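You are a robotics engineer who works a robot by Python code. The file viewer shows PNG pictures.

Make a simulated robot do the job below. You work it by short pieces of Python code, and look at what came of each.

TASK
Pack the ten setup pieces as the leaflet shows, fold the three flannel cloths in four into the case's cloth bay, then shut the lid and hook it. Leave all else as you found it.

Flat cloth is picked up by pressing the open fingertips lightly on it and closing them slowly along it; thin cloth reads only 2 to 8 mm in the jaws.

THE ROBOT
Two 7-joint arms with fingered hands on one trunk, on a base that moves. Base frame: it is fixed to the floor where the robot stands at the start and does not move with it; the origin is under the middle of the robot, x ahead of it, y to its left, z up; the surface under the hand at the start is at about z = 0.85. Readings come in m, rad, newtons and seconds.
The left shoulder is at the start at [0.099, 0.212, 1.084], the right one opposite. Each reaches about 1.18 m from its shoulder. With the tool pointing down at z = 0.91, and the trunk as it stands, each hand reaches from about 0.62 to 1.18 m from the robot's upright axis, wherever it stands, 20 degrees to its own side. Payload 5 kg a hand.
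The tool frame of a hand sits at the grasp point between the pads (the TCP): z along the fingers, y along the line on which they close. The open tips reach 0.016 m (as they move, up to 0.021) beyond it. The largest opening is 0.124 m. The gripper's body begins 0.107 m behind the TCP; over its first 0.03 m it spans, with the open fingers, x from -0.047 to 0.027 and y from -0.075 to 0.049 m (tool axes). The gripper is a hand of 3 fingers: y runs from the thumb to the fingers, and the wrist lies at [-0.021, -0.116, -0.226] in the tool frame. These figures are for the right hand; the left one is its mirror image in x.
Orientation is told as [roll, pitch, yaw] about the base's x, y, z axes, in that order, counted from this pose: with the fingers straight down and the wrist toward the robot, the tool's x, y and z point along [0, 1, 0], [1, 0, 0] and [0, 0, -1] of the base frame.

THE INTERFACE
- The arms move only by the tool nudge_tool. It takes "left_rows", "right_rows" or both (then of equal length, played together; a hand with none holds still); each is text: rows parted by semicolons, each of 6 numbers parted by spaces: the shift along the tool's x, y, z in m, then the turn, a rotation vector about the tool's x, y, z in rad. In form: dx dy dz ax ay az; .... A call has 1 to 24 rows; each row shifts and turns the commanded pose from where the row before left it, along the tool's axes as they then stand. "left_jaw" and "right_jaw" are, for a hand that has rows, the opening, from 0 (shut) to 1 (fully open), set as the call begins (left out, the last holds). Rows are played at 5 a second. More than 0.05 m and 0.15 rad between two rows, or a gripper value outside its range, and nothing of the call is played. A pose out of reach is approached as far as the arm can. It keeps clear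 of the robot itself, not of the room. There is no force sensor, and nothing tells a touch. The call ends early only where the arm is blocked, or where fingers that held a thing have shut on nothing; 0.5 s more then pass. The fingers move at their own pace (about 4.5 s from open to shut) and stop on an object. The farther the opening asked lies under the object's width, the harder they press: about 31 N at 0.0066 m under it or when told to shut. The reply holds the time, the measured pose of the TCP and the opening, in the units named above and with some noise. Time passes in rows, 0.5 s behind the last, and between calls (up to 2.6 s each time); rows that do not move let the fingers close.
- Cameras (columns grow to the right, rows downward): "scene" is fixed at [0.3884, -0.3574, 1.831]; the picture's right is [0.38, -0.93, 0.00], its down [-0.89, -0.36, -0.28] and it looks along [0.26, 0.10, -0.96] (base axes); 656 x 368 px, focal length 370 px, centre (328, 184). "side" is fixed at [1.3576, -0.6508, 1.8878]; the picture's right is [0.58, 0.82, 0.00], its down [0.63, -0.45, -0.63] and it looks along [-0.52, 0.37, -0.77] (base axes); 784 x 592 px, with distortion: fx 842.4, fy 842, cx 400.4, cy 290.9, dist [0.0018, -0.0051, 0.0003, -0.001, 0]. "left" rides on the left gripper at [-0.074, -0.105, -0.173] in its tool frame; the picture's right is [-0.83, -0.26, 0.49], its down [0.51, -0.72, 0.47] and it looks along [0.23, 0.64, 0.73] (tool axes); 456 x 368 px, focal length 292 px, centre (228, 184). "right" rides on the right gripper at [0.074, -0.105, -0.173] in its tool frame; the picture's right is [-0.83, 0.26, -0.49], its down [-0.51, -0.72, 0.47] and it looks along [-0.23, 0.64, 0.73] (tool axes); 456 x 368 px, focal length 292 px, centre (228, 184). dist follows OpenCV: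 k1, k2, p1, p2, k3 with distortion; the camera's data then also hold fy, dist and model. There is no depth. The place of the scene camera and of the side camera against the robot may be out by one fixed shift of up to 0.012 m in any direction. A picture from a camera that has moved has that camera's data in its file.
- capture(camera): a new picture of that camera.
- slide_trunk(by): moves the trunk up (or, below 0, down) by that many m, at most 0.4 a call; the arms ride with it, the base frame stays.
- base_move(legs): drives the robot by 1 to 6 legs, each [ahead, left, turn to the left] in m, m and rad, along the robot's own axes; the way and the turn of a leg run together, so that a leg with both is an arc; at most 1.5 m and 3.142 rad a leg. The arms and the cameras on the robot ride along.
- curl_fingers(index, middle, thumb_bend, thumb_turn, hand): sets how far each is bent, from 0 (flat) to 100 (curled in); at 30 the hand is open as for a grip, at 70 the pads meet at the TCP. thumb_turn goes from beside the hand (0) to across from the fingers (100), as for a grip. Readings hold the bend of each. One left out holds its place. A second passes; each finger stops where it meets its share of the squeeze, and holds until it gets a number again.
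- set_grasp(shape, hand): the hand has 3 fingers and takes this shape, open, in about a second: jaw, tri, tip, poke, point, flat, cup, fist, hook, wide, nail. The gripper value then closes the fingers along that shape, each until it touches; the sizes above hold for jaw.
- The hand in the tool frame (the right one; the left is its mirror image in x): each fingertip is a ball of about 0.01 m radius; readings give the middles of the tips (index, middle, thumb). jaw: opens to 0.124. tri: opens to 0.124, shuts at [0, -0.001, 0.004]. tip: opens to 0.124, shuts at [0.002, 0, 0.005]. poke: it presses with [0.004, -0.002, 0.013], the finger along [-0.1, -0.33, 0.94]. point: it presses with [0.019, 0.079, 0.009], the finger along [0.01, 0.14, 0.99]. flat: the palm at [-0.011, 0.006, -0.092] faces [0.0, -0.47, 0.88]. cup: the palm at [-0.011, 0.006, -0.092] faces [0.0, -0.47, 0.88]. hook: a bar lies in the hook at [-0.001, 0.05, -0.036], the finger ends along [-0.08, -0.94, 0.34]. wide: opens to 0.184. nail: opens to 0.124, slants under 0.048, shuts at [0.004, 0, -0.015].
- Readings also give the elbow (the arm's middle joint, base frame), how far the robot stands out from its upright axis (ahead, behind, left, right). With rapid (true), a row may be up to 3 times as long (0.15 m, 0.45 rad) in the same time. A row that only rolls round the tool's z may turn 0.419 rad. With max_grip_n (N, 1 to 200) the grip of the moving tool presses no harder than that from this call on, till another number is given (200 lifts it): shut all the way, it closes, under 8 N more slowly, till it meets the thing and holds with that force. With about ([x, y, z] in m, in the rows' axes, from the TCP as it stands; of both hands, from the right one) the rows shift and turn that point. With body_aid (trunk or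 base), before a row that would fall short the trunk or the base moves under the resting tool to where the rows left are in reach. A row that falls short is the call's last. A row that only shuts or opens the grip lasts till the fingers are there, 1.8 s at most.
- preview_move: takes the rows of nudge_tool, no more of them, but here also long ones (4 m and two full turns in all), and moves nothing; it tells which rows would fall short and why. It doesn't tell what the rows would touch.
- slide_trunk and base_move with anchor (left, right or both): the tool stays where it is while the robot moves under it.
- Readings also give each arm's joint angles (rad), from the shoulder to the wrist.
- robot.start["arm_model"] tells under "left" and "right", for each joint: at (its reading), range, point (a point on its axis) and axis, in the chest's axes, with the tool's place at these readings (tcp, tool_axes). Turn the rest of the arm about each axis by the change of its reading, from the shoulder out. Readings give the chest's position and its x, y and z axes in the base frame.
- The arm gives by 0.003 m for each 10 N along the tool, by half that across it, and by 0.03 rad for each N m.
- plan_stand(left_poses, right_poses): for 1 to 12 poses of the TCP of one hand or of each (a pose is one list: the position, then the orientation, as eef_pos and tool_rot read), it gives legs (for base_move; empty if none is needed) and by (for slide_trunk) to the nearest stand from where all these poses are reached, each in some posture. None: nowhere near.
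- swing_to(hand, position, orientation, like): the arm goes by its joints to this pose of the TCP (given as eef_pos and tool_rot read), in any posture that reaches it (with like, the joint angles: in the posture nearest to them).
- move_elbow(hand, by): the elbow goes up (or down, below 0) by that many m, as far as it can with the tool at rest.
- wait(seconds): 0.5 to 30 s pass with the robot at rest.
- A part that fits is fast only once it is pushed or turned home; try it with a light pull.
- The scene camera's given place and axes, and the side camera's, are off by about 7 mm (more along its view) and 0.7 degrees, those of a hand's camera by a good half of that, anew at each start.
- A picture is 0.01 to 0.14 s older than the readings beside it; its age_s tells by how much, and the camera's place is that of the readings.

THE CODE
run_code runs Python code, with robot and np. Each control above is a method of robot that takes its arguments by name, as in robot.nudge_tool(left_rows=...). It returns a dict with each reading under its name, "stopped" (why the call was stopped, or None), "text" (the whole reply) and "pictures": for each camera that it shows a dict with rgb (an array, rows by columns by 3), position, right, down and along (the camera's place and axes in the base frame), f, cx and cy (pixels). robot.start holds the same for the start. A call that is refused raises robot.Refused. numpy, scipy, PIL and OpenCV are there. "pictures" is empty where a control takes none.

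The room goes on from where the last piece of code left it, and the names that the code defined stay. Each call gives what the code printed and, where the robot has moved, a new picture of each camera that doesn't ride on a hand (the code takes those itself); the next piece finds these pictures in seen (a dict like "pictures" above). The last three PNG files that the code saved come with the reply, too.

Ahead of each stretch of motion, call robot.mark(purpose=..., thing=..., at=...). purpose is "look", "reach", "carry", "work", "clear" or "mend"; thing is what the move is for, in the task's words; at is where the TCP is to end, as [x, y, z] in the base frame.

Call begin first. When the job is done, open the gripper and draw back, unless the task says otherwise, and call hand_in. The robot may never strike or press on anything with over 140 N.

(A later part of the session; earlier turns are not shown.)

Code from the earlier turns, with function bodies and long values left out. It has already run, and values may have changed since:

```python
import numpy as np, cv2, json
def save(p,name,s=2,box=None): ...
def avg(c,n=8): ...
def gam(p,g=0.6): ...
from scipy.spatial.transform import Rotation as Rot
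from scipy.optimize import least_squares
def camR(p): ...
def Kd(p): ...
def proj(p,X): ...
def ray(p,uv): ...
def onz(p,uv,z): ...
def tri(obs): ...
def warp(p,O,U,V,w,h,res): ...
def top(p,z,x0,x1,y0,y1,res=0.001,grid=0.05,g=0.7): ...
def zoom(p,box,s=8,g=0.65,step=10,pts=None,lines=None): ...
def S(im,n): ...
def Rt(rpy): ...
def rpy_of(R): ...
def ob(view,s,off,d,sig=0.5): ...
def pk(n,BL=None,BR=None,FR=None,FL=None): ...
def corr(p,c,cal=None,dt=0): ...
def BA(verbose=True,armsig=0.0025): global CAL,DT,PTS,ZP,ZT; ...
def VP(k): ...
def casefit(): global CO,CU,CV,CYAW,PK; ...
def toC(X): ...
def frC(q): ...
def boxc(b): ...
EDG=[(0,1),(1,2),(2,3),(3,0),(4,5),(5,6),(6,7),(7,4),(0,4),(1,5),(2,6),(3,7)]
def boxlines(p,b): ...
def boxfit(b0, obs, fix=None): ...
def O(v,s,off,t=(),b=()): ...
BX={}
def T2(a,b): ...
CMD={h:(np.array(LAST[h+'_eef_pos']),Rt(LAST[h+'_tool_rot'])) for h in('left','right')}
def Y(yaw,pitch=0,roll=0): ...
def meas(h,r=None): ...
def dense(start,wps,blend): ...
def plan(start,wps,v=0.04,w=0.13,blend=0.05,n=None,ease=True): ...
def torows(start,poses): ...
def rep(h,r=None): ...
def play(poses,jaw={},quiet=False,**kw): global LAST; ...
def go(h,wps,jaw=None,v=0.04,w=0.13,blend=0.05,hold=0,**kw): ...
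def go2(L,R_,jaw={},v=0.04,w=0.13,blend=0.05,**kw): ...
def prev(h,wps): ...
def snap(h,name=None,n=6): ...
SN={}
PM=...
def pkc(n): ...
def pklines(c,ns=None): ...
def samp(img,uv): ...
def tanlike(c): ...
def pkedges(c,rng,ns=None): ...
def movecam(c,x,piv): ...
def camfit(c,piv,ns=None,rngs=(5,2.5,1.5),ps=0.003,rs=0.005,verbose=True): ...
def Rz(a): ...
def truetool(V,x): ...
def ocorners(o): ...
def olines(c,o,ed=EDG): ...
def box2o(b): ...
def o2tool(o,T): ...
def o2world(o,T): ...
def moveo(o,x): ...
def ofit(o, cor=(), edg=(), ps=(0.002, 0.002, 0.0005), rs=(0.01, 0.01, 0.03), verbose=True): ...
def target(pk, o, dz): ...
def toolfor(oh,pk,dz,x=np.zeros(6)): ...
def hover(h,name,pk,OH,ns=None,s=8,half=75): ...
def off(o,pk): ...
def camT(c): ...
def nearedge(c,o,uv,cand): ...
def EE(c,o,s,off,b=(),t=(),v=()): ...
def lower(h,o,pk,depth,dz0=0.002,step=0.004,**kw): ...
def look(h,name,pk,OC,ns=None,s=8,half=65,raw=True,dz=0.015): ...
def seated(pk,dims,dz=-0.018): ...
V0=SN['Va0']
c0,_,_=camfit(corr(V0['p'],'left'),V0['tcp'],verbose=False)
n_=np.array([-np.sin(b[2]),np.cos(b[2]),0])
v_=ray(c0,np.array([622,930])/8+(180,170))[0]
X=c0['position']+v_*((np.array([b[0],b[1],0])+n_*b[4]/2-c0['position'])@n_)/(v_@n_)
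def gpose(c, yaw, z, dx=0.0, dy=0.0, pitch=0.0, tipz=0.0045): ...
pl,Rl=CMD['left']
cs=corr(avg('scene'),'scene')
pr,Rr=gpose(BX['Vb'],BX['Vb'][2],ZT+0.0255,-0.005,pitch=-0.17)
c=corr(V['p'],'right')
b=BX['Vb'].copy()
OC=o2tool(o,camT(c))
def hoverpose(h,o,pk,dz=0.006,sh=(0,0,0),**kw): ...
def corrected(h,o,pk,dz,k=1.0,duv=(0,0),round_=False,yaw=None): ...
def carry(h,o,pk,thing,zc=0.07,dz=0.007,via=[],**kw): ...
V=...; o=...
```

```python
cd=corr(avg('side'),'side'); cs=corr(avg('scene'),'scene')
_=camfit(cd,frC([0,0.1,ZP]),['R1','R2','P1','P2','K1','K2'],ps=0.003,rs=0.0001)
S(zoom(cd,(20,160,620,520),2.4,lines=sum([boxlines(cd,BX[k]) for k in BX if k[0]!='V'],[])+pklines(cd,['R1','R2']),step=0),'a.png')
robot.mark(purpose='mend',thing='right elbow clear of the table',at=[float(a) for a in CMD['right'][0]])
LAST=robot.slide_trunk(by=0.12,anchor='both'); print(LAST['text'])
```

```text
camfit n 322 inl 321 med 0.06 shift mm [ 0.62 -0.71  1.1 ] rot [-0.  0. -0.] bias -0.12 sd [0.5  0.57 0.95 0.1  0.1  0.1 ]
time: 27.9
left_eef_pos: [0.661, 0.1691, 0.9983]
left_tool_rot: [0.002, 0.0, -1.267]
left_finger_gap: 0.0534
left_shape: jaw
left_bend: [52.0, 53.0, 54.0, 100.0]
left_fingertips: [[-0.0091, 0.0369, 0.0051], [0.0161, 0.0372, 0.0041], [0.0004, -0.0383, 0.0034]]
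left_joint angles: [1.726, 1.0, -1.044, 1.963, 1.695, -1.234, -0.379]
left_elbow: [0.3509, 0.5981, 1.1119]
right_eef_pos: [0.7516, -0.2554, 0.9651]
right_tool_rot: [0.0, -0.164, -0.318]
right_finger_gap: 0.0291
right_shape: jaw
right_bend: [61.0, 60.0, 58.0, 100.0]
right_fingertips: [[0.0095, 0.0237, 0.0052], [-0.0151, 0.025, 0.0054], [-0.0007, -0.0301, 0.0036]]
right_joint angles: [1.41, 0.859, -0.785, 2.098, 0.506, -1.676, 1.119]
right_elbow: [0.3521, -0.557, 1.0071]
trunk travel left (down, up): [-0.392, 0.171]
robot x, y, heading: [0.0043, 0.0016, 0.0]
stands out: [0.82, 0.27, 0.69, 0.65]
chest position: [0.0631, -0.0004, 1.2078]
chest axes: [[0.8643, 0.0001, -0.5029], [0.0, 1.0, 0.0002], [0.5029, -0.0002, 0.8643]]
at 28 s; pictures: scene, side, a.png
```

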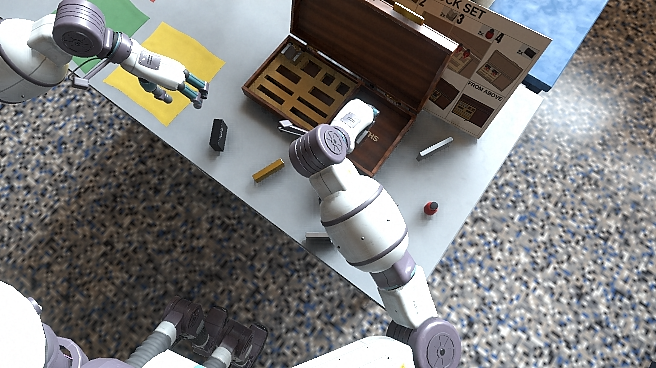

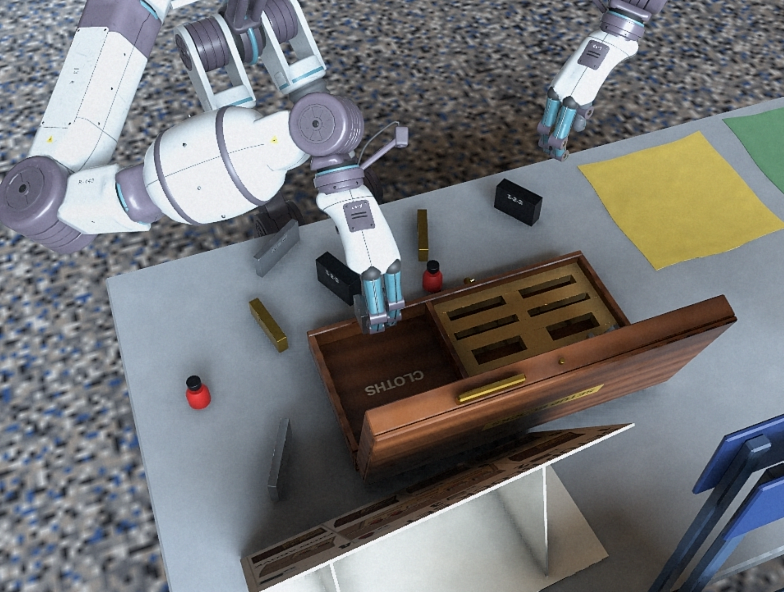

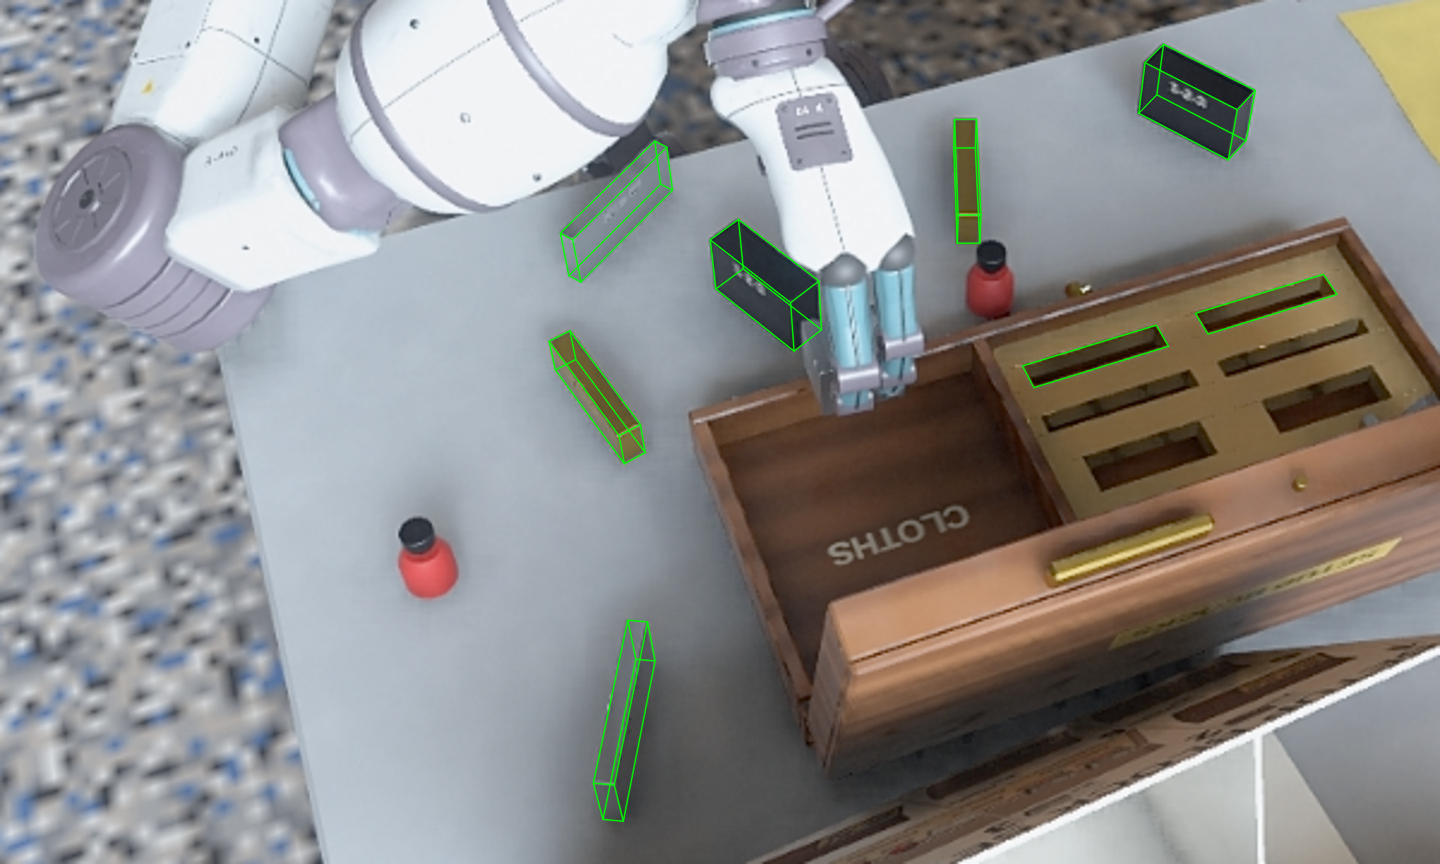

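```python
for h in CMD: CMD[h]=meas(h)
AM=robot.start['arm_model']
def fk(h,q,chest=None):
    m=AM[h]; R=np.eye(3); t=np.zeros(3); pts=[]; axs=[]
    for i in range(7):
        a=np.array(m['axis'][i]); p=np.array(m['point'][i]); pts.append(R@p+t); axs.append(R@a)
        Ri=Rot.from_rotvec(a/np.linalg.norm(a)*(q[i]-m['at'][i])).as_matrix(); t=R@(p-Ri@p)+t; R=R@Ri
    cp,cR=chest or (np.array(LAST['chest position']),np.array(LAST['chest axes']).T)
    return cp+cR@(R@m['tcp']+t),cR@R@np.array(m['tool_axes']).T,cp+np.array(pts)@cR.T,np.array(axs)@cR.T
def swivel(pts):
    s,e,w=pts[1],pts[3],pts[5]; n=(w-s)/np.linalg.norm(w-s); d=np.array([0,0,-1.]); d-=n*(d@n); d/=np.linalg.norm(d); r=e-s; r-=n*(r@n)
    return np.arctan2(r@np.cross(n,d),r@d)
def ik(h,p,R,q0,sw=None,chest=None):
    rg=np.array(AM[h]['range'])
    def f(q):
        P_,R_,pts,_=fk(h,q,chest); return np.r_[(P_-p)*100,Rot.from_matrix(R_@R.T).as_rotvec()*30,(q-q0)*0.02,[] if sw is None else [(swivel(pts)-sw)*1]]
    s=least_squares(f,np.clip(q0,rg[:,0]+1e-3,rg[:,1]-1e-3),bounds=(rg[:,0],rg[:,1])); return s.x,np.linalg.norm(s.fun[:3])/100
ch0=(np.array(robot.start['chest position']),np.array(robot.start['chest axes']).T)
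for h,q in [('right',[0.576,1.485,0.499,1.97,1.431,-1.414,0.36]),('right',[0.45,1.241,0.483,2.44,0.871,-1.552,0.941]),('right',[0.389,1.175,0.445,2.443,0.77,-1.506,0.923]),('right',[1.662,0.826,-0.686,2.133,0.635,-1.869,1.054]),('left',[2.274,0.426,-1.169,1.564,1.049,-1.689,1.005]),('left',[1.92,0.592,-0.99,1.203,1.662,-1.422,-0.822]),('left',[2.063,0.4,-1.222,1.353,0.981,-1.321,0.661]),('left',[1.962,0.976,-0.939,1.974,1.789,-1.396,-0.279])]:
    a=fk(h,q,ch0); print(h,a[0].round(3),a[2][3].round(3),round(swivel(a[2]),2))
for h in CMD:
    a=fk(h,LAST[h+'_joint angles']); print(h,a[0].round(3),a[2][3].round(3),round(swivel(a[2]),2))
q=np.array(LAST['right_joint angles'])
for n,p,R in [('V2',(0.9356,-0.052,0.893),Y(-.28,-.17)),('Ba',(.69,-.112,.893),Y(0)),('Bb',(.67,-.51,.893),Y(-.25)),('Kb',(.611,-.236,.89),Y(1.757)),('Pa',(.4965,-.281,.885),Y(.376)),('Pb',(.83,-.468,.885),Y(.863)),('Ra',(.603,-.068,.877),Y(.972)),('Rb',(.62,-.368,.877),Y(1.565)),('R1',(.81,.02,.9),Y(-.25))]:
    for sw in (0.6,0.9,1.2):
        qq,e=ik('right',np.array(p),R,q,sw*np.sign(swivel(fk('right',q)[2]))); print(n,sw,qq.round(2),round(e,4),fk('right',qq)[2][3].round(3))
V=snap('right','Vb2'); c=corr(V['p'],'right'); o=o2world(OC,camT(c))
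S(zoom(c,(140,170,280,320),8,lines=olines(c,o)),'a.png')
```

```text
right [ 0.625 -0.548  1.023] [ 0.13  -0.69   1.058] -1.23
right [ 0.572 -0.449  0.923] [ 0.106 -0.67   0.941] -1.15
right [ 0.572 -0.449  0.878] [ 0.09  -0.659  0.911] -1.15
right [ 0.751 -0.256  0.966] [ 0.406 -0.548  0.932] -1.01
left [0.853 0.004 1.09 ] [0.547 0.379 1.129] 1.29
left [0.901 0.167 0.874] [0.502 0.454 0.987] 1.09
left [0.949 0.005 0.91 ] [0.551 0.367 1.032] 1.26
left [0.66  0.169 1.001] [0.388 0.592 1.034] 1.2
left [0.661 0.169 0.998] [0.352 0.597 1.111] 1.29
right [ 0.752 -0.255  0.965] [ 0.353 -0.558  1.007] -1.09
V2 0.6 [ 1.4   0.18 -0.66  1.46  0.03 -1.54  0.83] 0.0 [ 0.462 -0.277  0.915]
V2 0.9 [ 1.54  0.32 -0.92  1.46  0.24 -1.51  1.04] 0.0 [ 0.485 -0.334  0.971]
V2 1.2 [ 1.72  0.41 -1.22  1.46  0.43 -1.44  1.24] 0.0 [ 0.506 -0.372  1.043]
Ba 0.6 [ 1.09  0.42 -0.5   2.14  0.33 -1.84  0.66] 0.0 [ 0.345 -0.39   0.839]
Ba 0.9 [ 1.26  0.62 -0.75  2.14  0.51 -1.73  0.91] 0.0 [ 0.37  -0.471  0.917]
Ba 1.2 [ 1.53  0.78 -1.08  2.14  0.66 -1.58  1.14] 0.0 [ 0.395 -0.525  1.015]
Bb 0.6 [ 0.76  0.7   0.23  2.    0.58 -1.65  0.3 ] 0.0 [ 0.197 -0.527  0.855]
Bb 0.9 [ 0.7   0.94  0.09  2.    0.73 -1.5   0.51] 0.0 [ 0.164 -0.6    0.929]
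Bb 1.2 [ 0.7   1.18 -0.08  2.    0.85 -1.31  0.69] 0.0 [ 0.147 -0.654  1.023]
Kb 0.6 [ 1.04  0.58 -0.18  1.9   1.47 -1.96 -0.98] 0.0 [ 0.31  -0.47   0.865]
Kb 0.9 [ 1.13  0.81 -0.43  1.9   1.64 -1.71 -0.98] 0.0 [ 0.302 -0.547  0.936]
Kb 1.2 [ 1.35  1.   -0.78  1.9   1.8  -1.46 -1.02] 0.0 [ 0.303 -0.601  1.026]
Pa 0.6 [ 0.51  0.59  0.2   2.51  0.83 -1.75  0.12] 0.0007 [ 0.11  -0.484  0.803]
Pa 0.9 [ 0.46  0.86  0.11  2.51  0.9  -1.52  0.31] 0.0007 [ 0.095 -0.577  0.887]
Pa 1.2 [ 0.42  1.13  0.02  2.51  0.94 -1.29  0.49] 0.0007 [ 0.095 -0.646  0.993]
Pb 0.6 [ 1.28  0.69 -0.15  1.27  1.18 -1.59 -0.83] 0.0 [ 0.361 -0.513  0.952]
Pb 0.9 [ 1.35  0.86 -0.45  1.27  1.41 -1.41 -0.78] 0.0 [ 0.342 -0.563  1.001]
Pb 1.2 [ 1.52  0.99 -0.83  1.27  1.64 -1.22 -0.77] 0.0 [ 0.331 -0.598  1.064]
Ra 0.6 [ 1.    0.47 -0.42  2.19  0.91 -1.66 -0.1 ] 0.0 [ 0.306 -0.416  0.827]
Ra 0.9 [ 1.15  0.69 -0.66  2.19  1.03 -1.43  0.06] 0.0 [ 0.328 -0.5    0.905]
Ra 1.2 [ 1.42  0.87 -1.    2.19  1.11 -1.19  0.2 ] 0.0 [ 0.352 -0.557  1.004]
Rb 0.6 [ 0.94  0.68  0.03  1.8   1.45 -1.97 -1.07] 0.0 [ 0.264 -0.512  0.872]
Rb 0.9 [ 0.97  0.9  -0.18  1.8   1.63 -1.72 -1.07] 0.0 [ 0.241 -0.583  0.939]
Rb 1.2 [ 1.11  1.11 -0.5   1.8   1.8  -1.48 -1.1 ] 0.0 [ 0.231 -0.634  1.025]
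R1 0.6 [ 1.35  0.15 -0.72  1.7   0.13 -1.85  0.91] 0.0 [ 0.449 -0.262  0.895]
R1 0.9 [ 1.52  0.3  -0.96  1.7   0.38 -1.79  1.15] 0.0 [ 0.482 -0.325  0.96 ]
R1 1.2 [ 1.72  0.4  -1.24  1.7   0.6  -1.68  1.35] 0.0 [ 0.508 -0.366  1.043]
at 28 s; pictures: a.png
```

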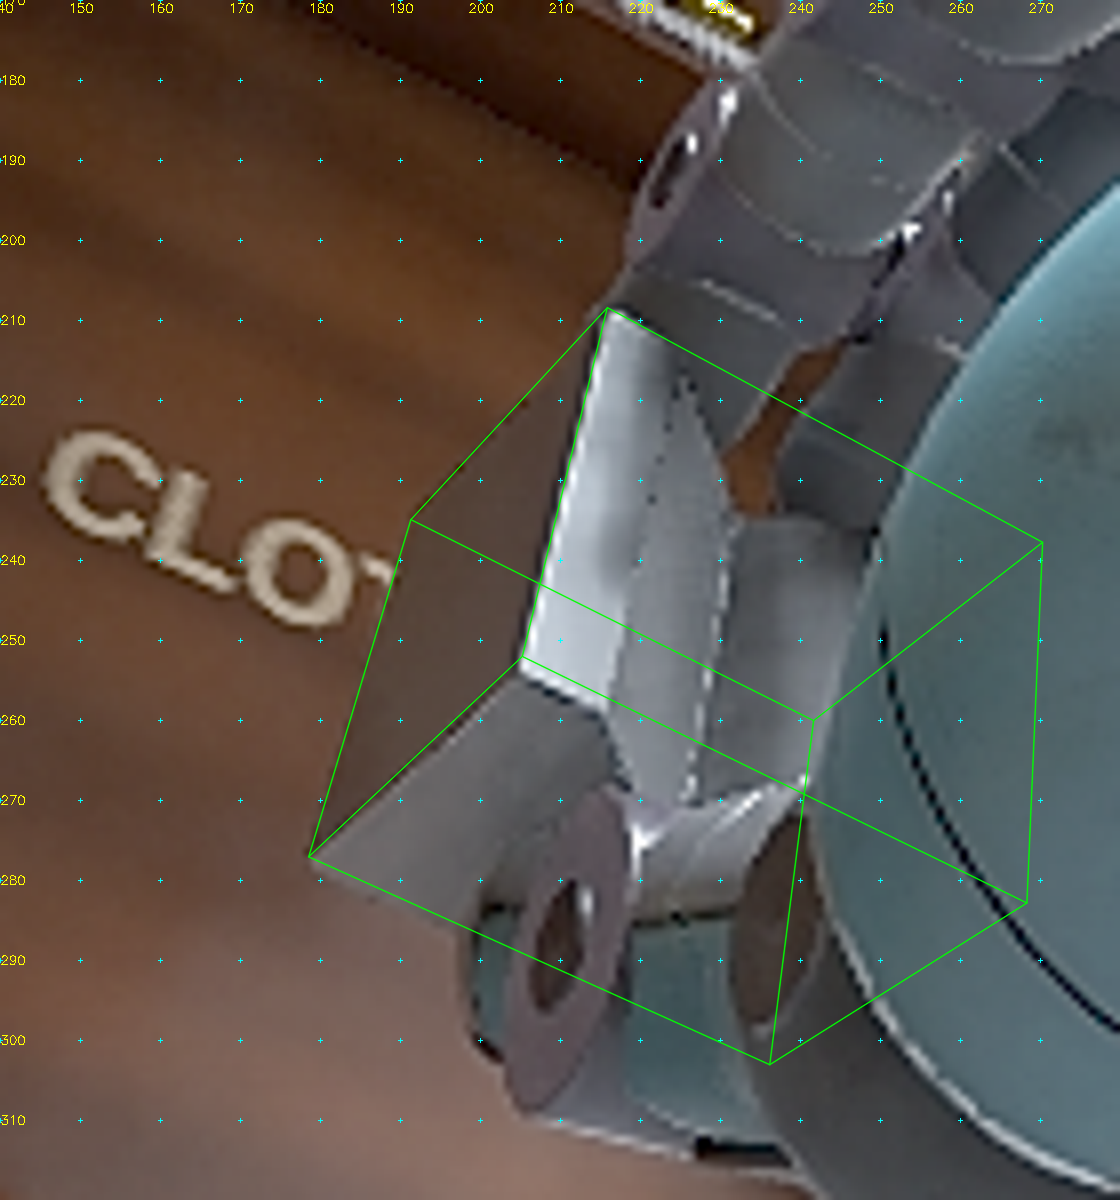

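```python
LAST=robot.move_elbow(hand='right',by=0.08); rep('right')
def sw(h): return swivel(fk(h,LAST[h+'_joint angles'])[2])
print(sw('right'))
CMD['right']=meas('right')
V=snap('right'); c=corr(V['p'],'right'); o=o2world(OC,camT(c))
p,R=corrected('right',o,'V2',0.007); print(p,rpy_of(R))
robot.mark(purpose='carry',thing='right V-block',at=[float(p[0]),float(p[1]),float(p[2]-0.018)])
if go('right',[(np.r_[p[:2],0.965],R),(p,R)],blend=0.035):
    print(sw('right')); V,c2,x,o,box=look('right','Vb2','V2',OC)
```

```text
right pos [ 0.7511 -0.2553  0.9654] rpy [0.0, -0.164, -0.318] err mm [-0.5  0.1  0.3] rot err [0. 0. 0.] gap 0.0291 tips [[0.0095, 0.0237, 0.0052], [-0.0151, 0.025, 0.0054], [-0.0007, -0.0301, 0.0036]] q [1.639, 0.963, -1.082, 2.098, 0.609, -1.578, 1.278] elb [0.356, -0.586, 1.081]
-1.3006143804160197
[ 0.93518633 -0.05178276  0.91048008] [ 0.00371906 -0.16236148 -0.28251513]
right pos [ 0.935  -0.0515  0.9103] rpy [0.005, -0.161, -0.286] err mm [-0.2  0.3 -0.2] rot err [ 0.002  0.001 -0.003] gap 0.0285 tips [[0.0095, 0.0237, 0.0052], [-0.0151, 0.025, 0.0054], [0.0002, -0.0301, 0.0042]] q [1.744, 0.41, -1.211, 1.466, 0.461, -1.461, 1.232] elb [0.5081, -0.3721, 1.0532]
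-1.2013314733446046
camfit n 213 inl 210 med 0.11 shift mm [1.56 1.2  0.31] rot [-0.002  -0.0016 -0.0011] bias -0.14 sd [0.14 0.07 0.25 1.52 3.7  0.67]
box (147, 194, 277, 324)
offset from pocket (u,v,z) mm [0.76 1.83 7.02] yaw deg -0.28 tilt (u,v) deg [0.01 0.  ]
at 31 s; pictures: scene, side, a.png, b.png
```

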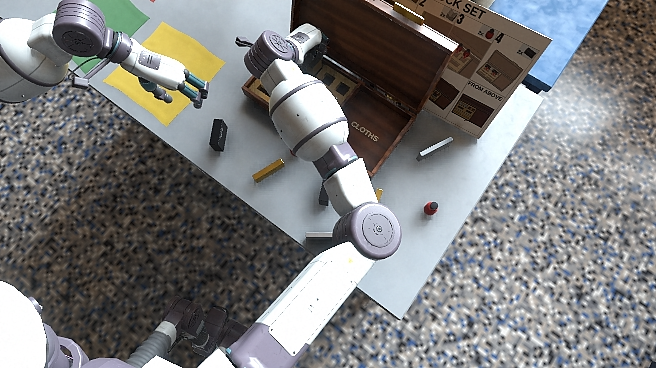

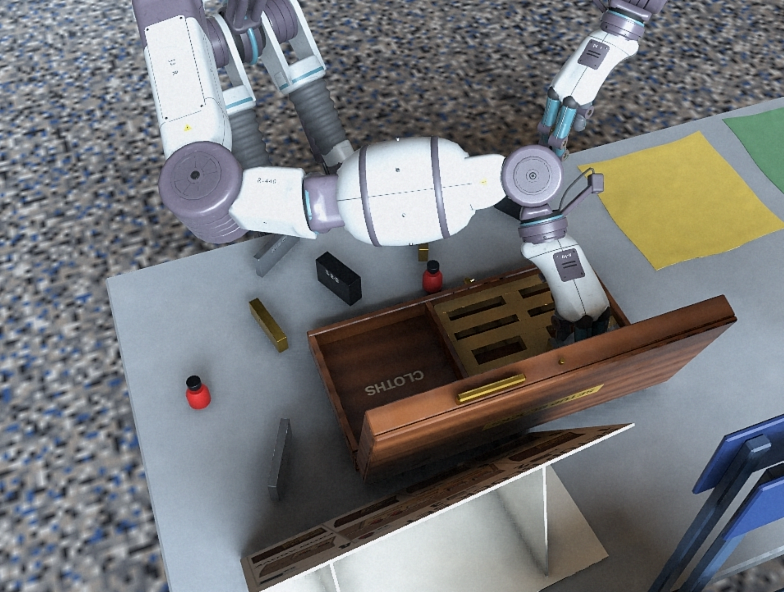

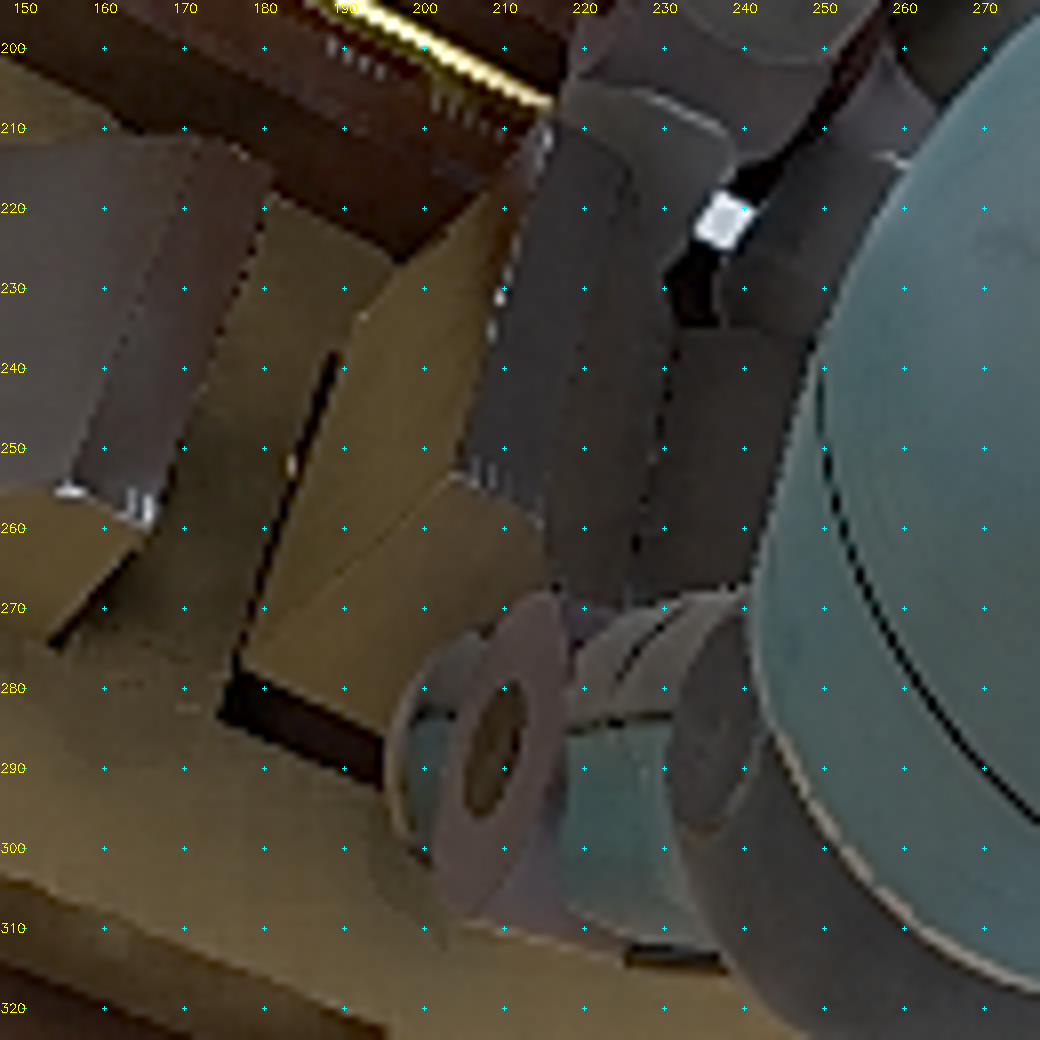

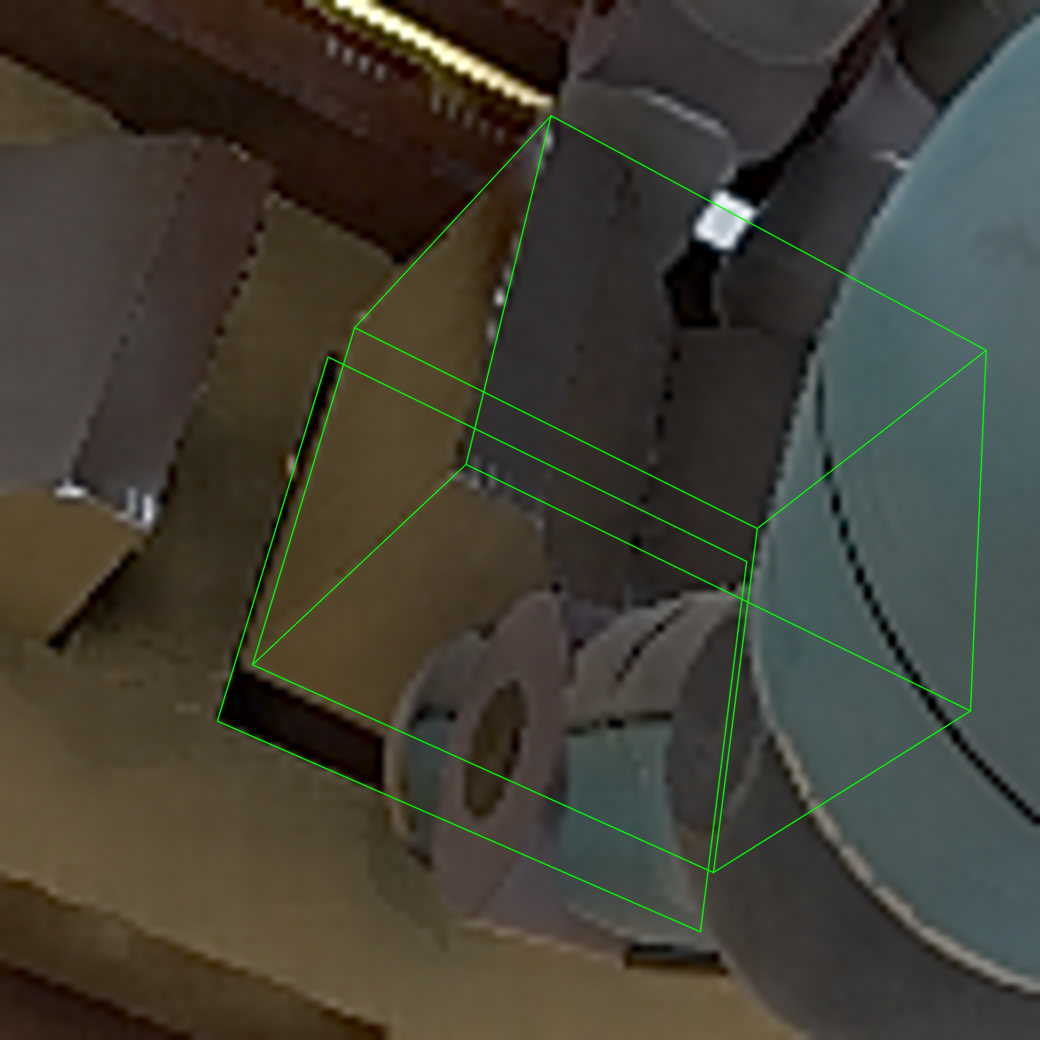

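```python
o=ofit(o,O(c2,8,box[:2],[(546,118),(457,475)],[(241,668)]),EE(c2,o,8,box[:2],b=[(337,358),(290,510),(383,737),(300,697)],t=[(545,522)]),ps=(.002,.002,.0007)); off(o,'V2')
OC=o2tool(o,camT(c2))
lower('right',o,'V2',0.009,k=0.7)
V,c2,x,o,box=look('right','Vb3','V2',OC,raw=False)
```

```text
ofit d mm [-0.8   1.12  0.12] rot [ 0.0048 -0.0114 -0.0015] res px [-0.1  0.3 -0.1 -0.  -0.1  0.2 -0.1 -0.  -0.2  0.  -0.4]
offset from pocket (u,v,z) mm [-0.3   2.72  7.15] yaw deg -0.37 tilt (u,v) deg [-0.56 -0.43]
right pos [ 0.9346 -0.0539  0.8962] rpy [0.0, -0.153, -0.276] err mm [-0.4  0.5  1.9] rot err [0.002 0.002 0.001] gap 0.0282 tips [[0.0095, 0.0237, 0.0052], [-0.0151, 0.025, 0.0054], [0.0002, -0.0301, 0.0042]] q [1.726, 0.412, -1.211, 1.459, 0.457, -1.442, 1.222] elb [0.5049, -0.3729, 1.0461]
camfit n 244 inl 241 med 0.11 shift mm [1.31 1.84 0.84] rot [-0.005  -0.0048 -0.001 ] bias -0.14 sd [0.08 0.05 0.18 1.1  3.68 0.51]
box (146, 195, 276, 325)
offset from pocket (u,v,z) mm [-0.34  0.64 -6.23] yaw deg 0.22 tilt (u,v) deg [-0.41 -0.09]
at 33 s; pictures: scene, side, b.png
```

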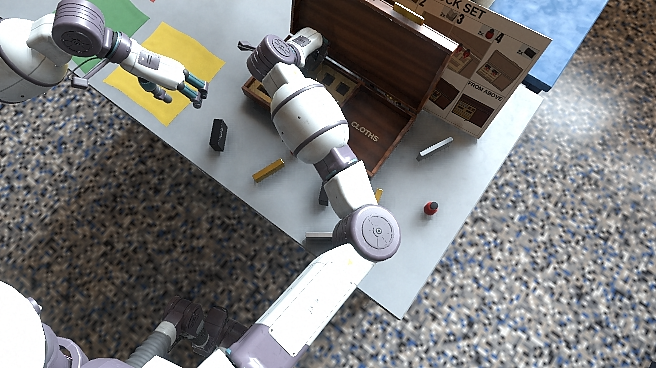

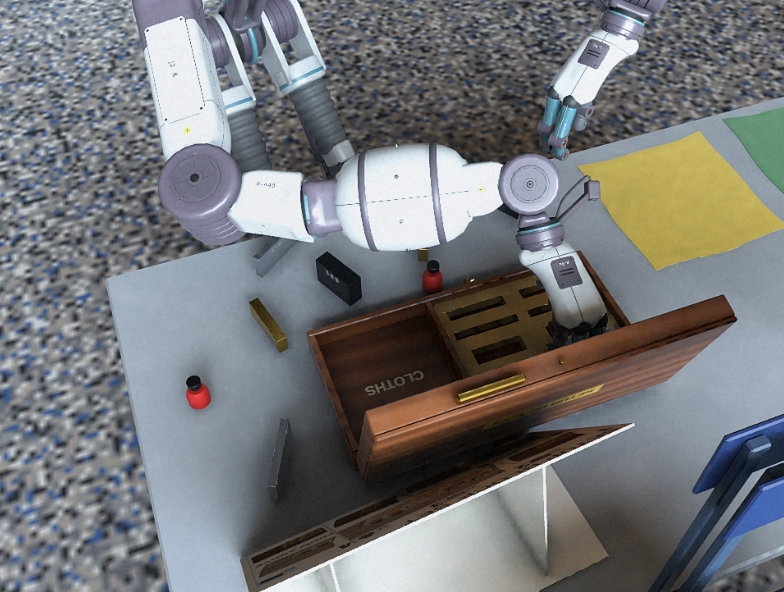

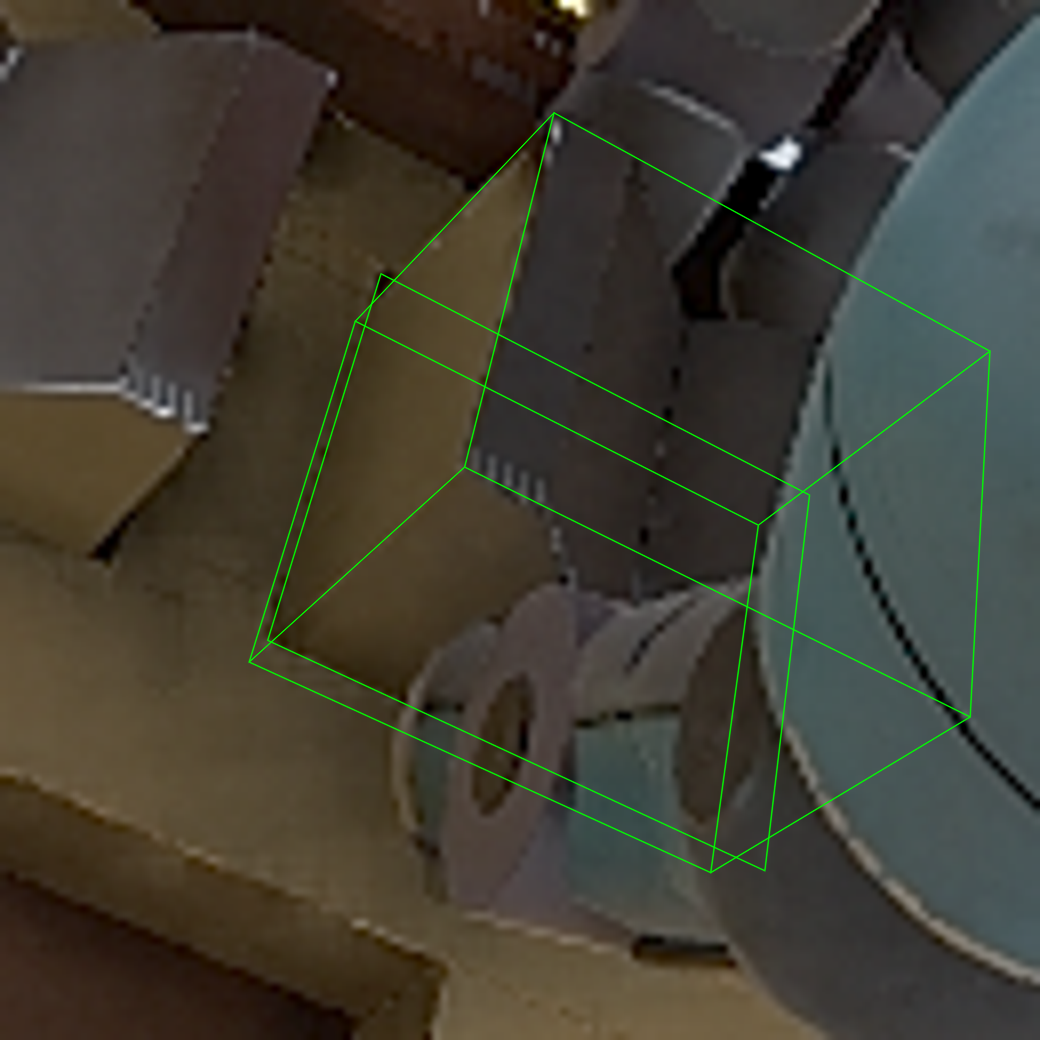

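```python
robot.mark(purpose='clear',thing='right V-block',at=[0.93,-0.053,0.95])
LAST=robot.curl_fingers(thumb_bend=LAST['right_bend'][2]-7,hand='right'); rep('right')
p,R=CMD['right']
BOT={'Ba':np.array([0.6903,-0.1122]),'Bb':np.array([0.670,-0.5105])}
def circ(c,cen,r,R=np.eye(3),n=36):
    a=np.linspace(0,2*np.pi,n+1); q=proj(c,cen+np.c_[r*np.cos(a),r*np.sin(a),0*a]@R.T); return [(q[i],q[i+1]) for i in range(n)]
BP=[(0.0,0.0155),(0.030,0.0155),(0.039,0.0097),(0.050,0.0097)]
def botlines(c,o): return sum([circ(c,o[0]+o[1][:,2]*z,r,o[1]) for z,r in BP],[])
play({'right':plan(CMD['right'],[(p+[0,0,0.03],R)],v=0.015)},quiet=True)
pg,Rg=gpose(BOT['Ba'],-0.2,ZT+0.044,-0.0035,0.002)
robot.mark(purpose='reach',thing='near bottle',at=[float(a) for a in pg])
go('right',[(p+[-0.015,0,0.07],R),(pg+[0,0,0.07],Rg),(pg+[0,0,0.03],Rg)],jaw=0.036); print(sw('right'))
V=snap('right','Ba0'); c=corr(V['p'],'right'); c2,x,E=camfit(c,V['tcp'],['R1','R2','P1','P2','K1','K2','B1','B2'])
ob_=(np.r_[BOT['Ba'],ZT],np.eye(3),(0.031,0.031,0.05))
S(zoom(c2,(0,0,300,368),4,lines=botlines(c2,ob_)+olines(c2,seated('V1',(.0493,.0385,.0398)),EDG[4:8])+olines(c2,seated('V2',(.0493,.0385,.0398)),EDG[4:8]),step=20),'a.png')
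cd=corr(avg('side'),'side')
S(np.hstack([zoom(cd,(170,360,230,420),10,lines=botlines(cd,(np.r_[BOT['Bb'],ZT],np.eye(3)))),zoom(VP('R0'),(115,210,175,270),10,lines=botlines(VP('R0'),(np.r_[BOT['Bb'],ZT],np.eye(3))))]),'b.png')
```

```text
right pos [ 0.9337 -0.0546  0.8971] rpy [0.0, -0.15, -0.276] err mm [-1.3 -0.2  2.8] rot err [0.003 0.005 0.001] gap 0.042 tips [[0.0088, 0.026, 0.0058], [-0.0153, 0.0261, 0.0055], [0.0016, -0.0311, 0.0041]] q [1.728, 0.414, -1.21, 1.459, 0.461, -1.443, 1.218] elb [0.5049, -0.3729, 1.0461]
right pos [ 0.6888 -0.1088  0.9255] rpy [-0.002, 0.002, -0.203] err mm [-0.2 -0.4 -0. ] rot err [-0.002  0.002 -0.003] gap 0.0357 tips [[0.0092, 0.0282, 0.0047], [-0.015, 0.0281, 0.0036], [0.0001, -0.03, 0.0038]] q [1.623, 0.735, -1.129, 2.142, 0.677, -1.747, 1.347] elb [0.4218, -0.5081, 1.0401]
-1.2203617259679451
camfit n 503 inl 503 med 0.06 shift mm [ 0.75  1.95 -0.14] rot [-0.0038  0.0018 -0.0002] bias -0.18 sd [0.2  0.28 0.38 1.17 1.21 1.14]
at 37 s; pictures: scene, side, a.png, b.png
```

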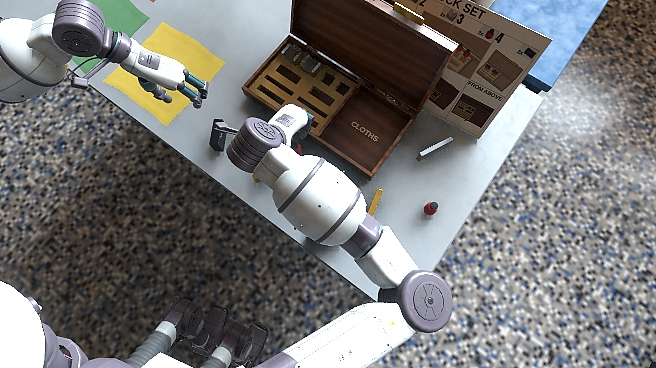

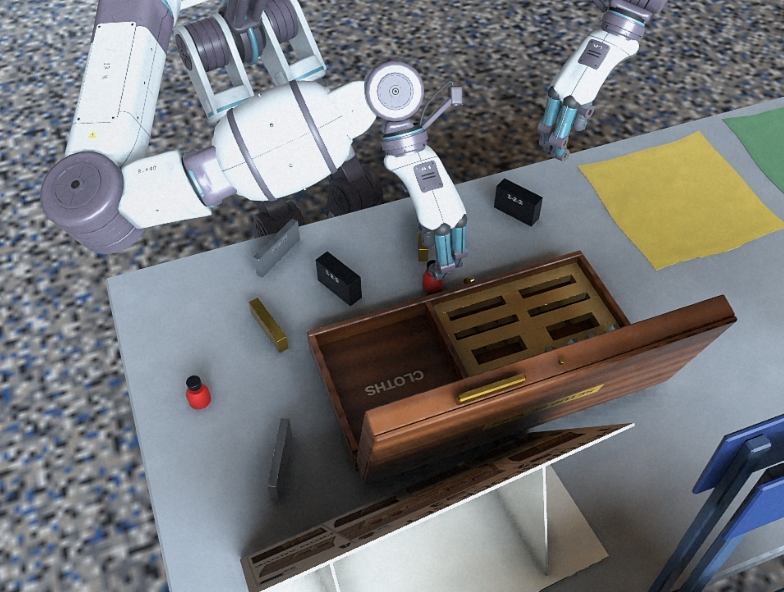

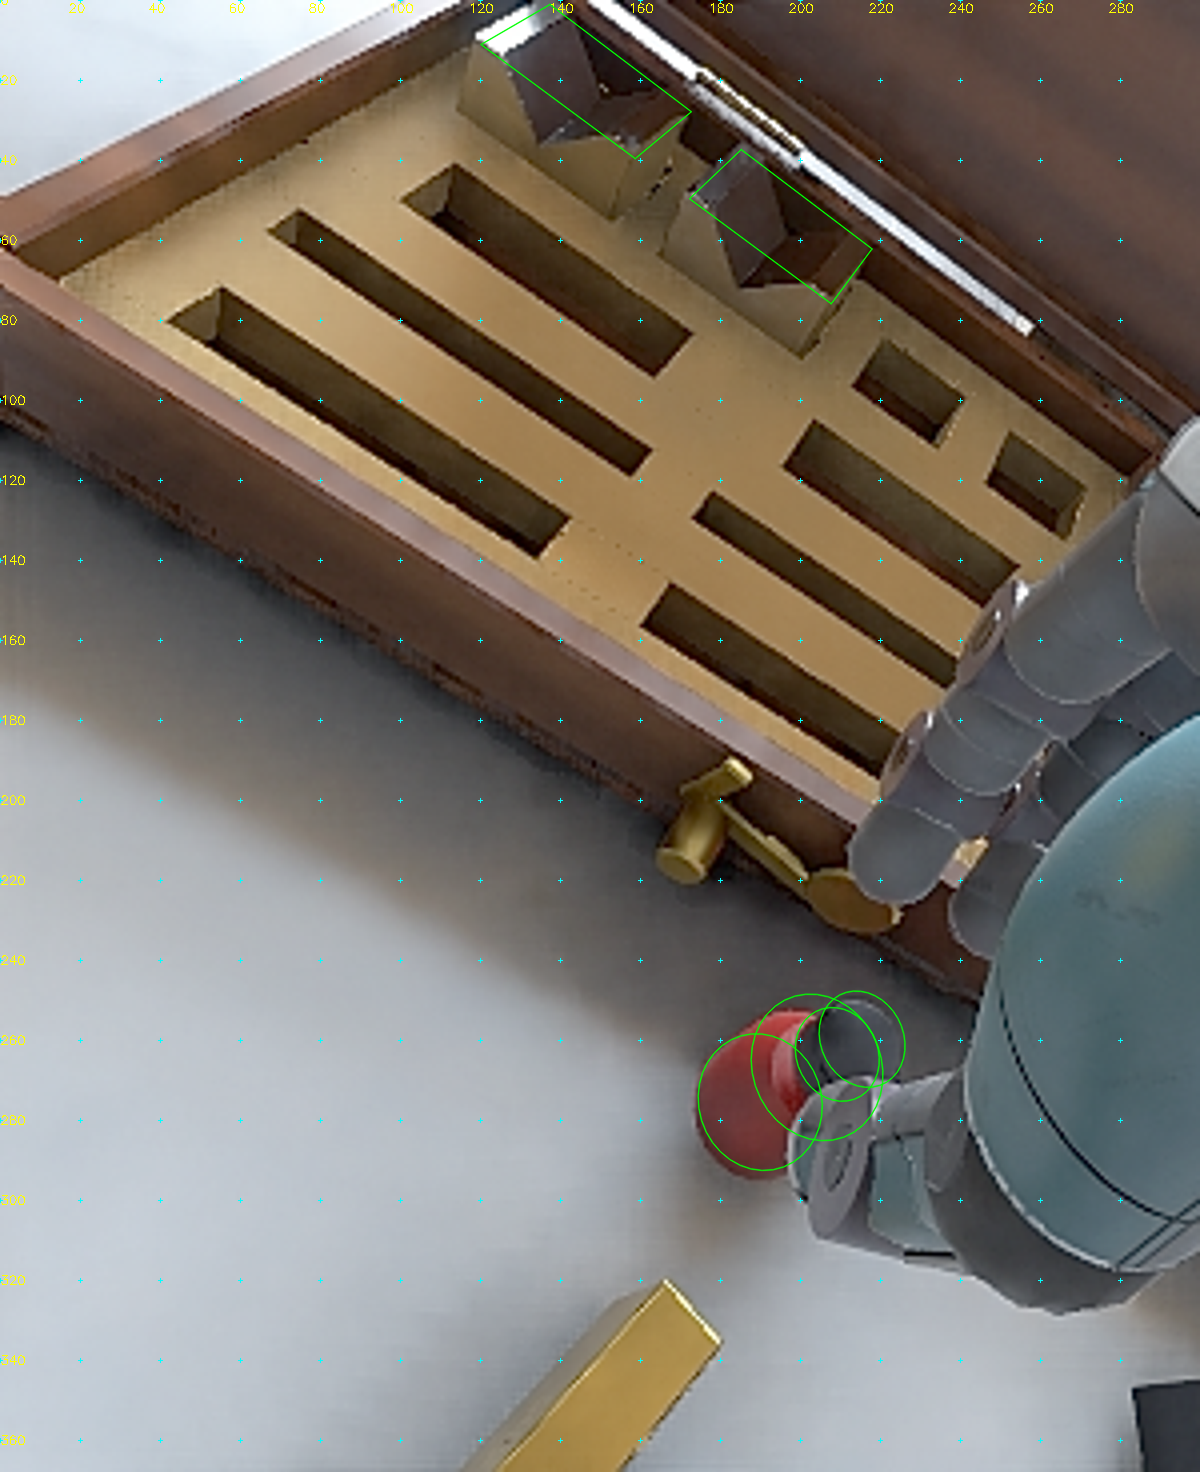

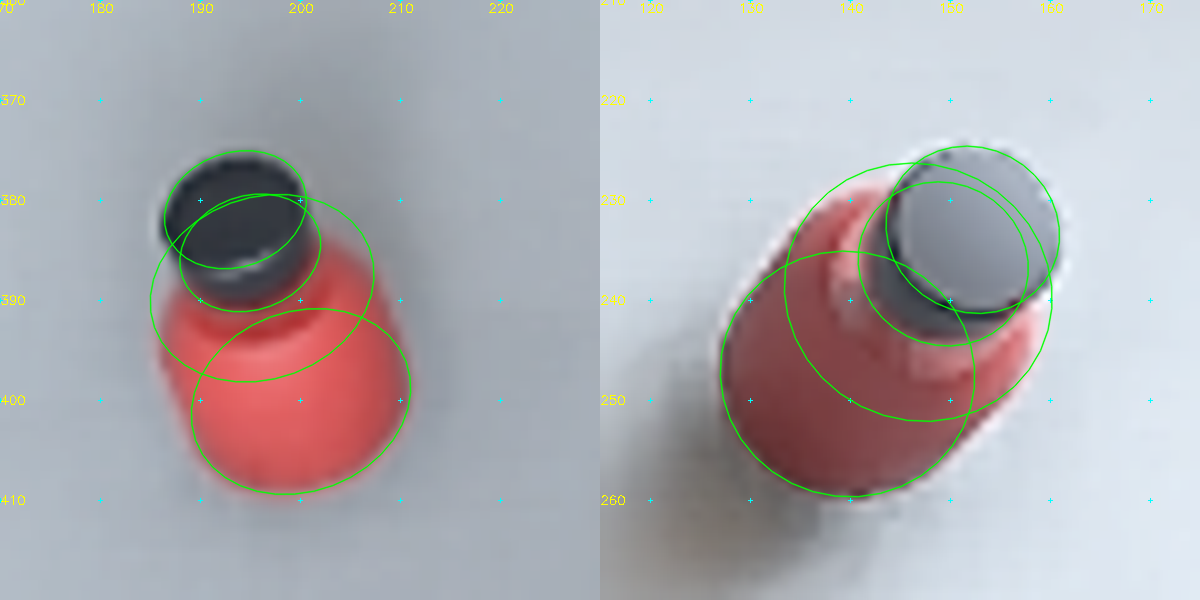

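```python
BP=[(0.0,0.0155),(0.021,0.0155),(0.040,0.0097),(0.050,0.0097)]
def cdist(c,cen,r,R,uv):
    a=np.linspace(0,2*np.pi,181); q=proj(c,cen+np.c_[r*np.cos(a),r*np.sin(a),0*a]@R.T)
    return -cv2.pointPolygonTest((q*100).astype(np.float32).reshape(-1,1,2),(float(uv[0]*100),float(uv[1]*100)),True)/100
def bfit(o,c,s,off_,pts,ps=(.003,.003,.0004),rs=(.002,.002,1e-4)):
    # pts: {ring index or 'h' (hull of the body): [pixels]}
    def f(x):
        q=moveo(o,x); r=[]
        for k,L in pts.items():
            for u in L:
                uv=np.array(u)/s+off_
                if k=='h':
                    a=np.linspace(0,2*np.pi,121); Q=np.vstack([proj(c,q[0]+np.c_[rr*np.cos(a),rr*np.sin(a),0*a+z]@q[1].T) for z,rr in BP[:2]])
                    hl=cv2.convexHull((Q*100).astype(np.float32)); r.append(-cv2.pointPolygonTest(hl,(float(uv[0]*100),float(uv[1]*100)),True)/100)
                else: r.append(cdist(c,q[0]+q[1][:,2]*BP[k][0],BP[k][1],q[1],uv))
        return np.r_[np.array(r)/0.4,x[:3]/np.array(ps),x[3:]/np.array(rs)]
    sol=least_squares(lambda y:f(y*1e-3-1e-3),np.ones(6),diff_step=0.03); xx=sol.x*1e-3-1e-3
    print('bfit',(xx[:3]*1e3).round(2),xx[3:].round(4),(sol.fun[:-6]*0.4).round(1)); return moveo(o,xx)
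ob_=bfit(ob_,c2,4,(0,0),{0:[(696,1100),(715,1155),(760,1179),(702,1072)],3:[(855,999),(903,1050),(885,1011)]})
HOOKV=c2
pg,Rg=gpose(ob_[0],-0.2,ZT+0.0445,-0.003,0.001); pg=pg-x[:3]
go('right',[(pg+[0,0,0.018],Rg),(pg,Rg)],v=0.015,blend=0.005,quiet=True)
play({'right':[CMD['right']]*2},{'right':0.0},max_grip_n=15)
V=snap('right','Ba1'); c=corr(V['p'],'right'); c2,x,E=camfit(c,V['tcp'],['R1','R2','P1','P2','K1','K2','B1','B2'])
S(zoom(c2,(160,190,270,310),9,lines=botlines(c2,ob_)),'a.png')
```

```text
bfit [-1.78  0.15  0.01] [ 0.0001 -0.     -0.    ] [-0.1 -0.2  0.3  0.3 -0.1 -0.   0.1]
right pos [ 0.6871 -0.1107  0.8955] rpy [-0.002, 0.002, -0.203] err mm [-0.3  0.2 -0.7] rot err [-0.002  0.002 -0.003] gap 0.0123 tips [[0.0073, 0.0128, 0.0035], [-0.0158, 0.0131, 0.0044], [0.0005, -0.0174, 0.0033]] q [1.58, 0.744, -1.147, 2.138, 0.63, -1.712, 1.353] elb [0.4128, -0.5109, 1.026]
camfit n 546 inl 546 med 0.06 shift mm [ 0.34  1.72 -0.04] rot [-0.0034  0.0012  0.0005] bias -0.18 sd [0.2  0.25 0.29 1.01 0.94 1.15]
at 41 s; pictures: scene, side, a.png
```

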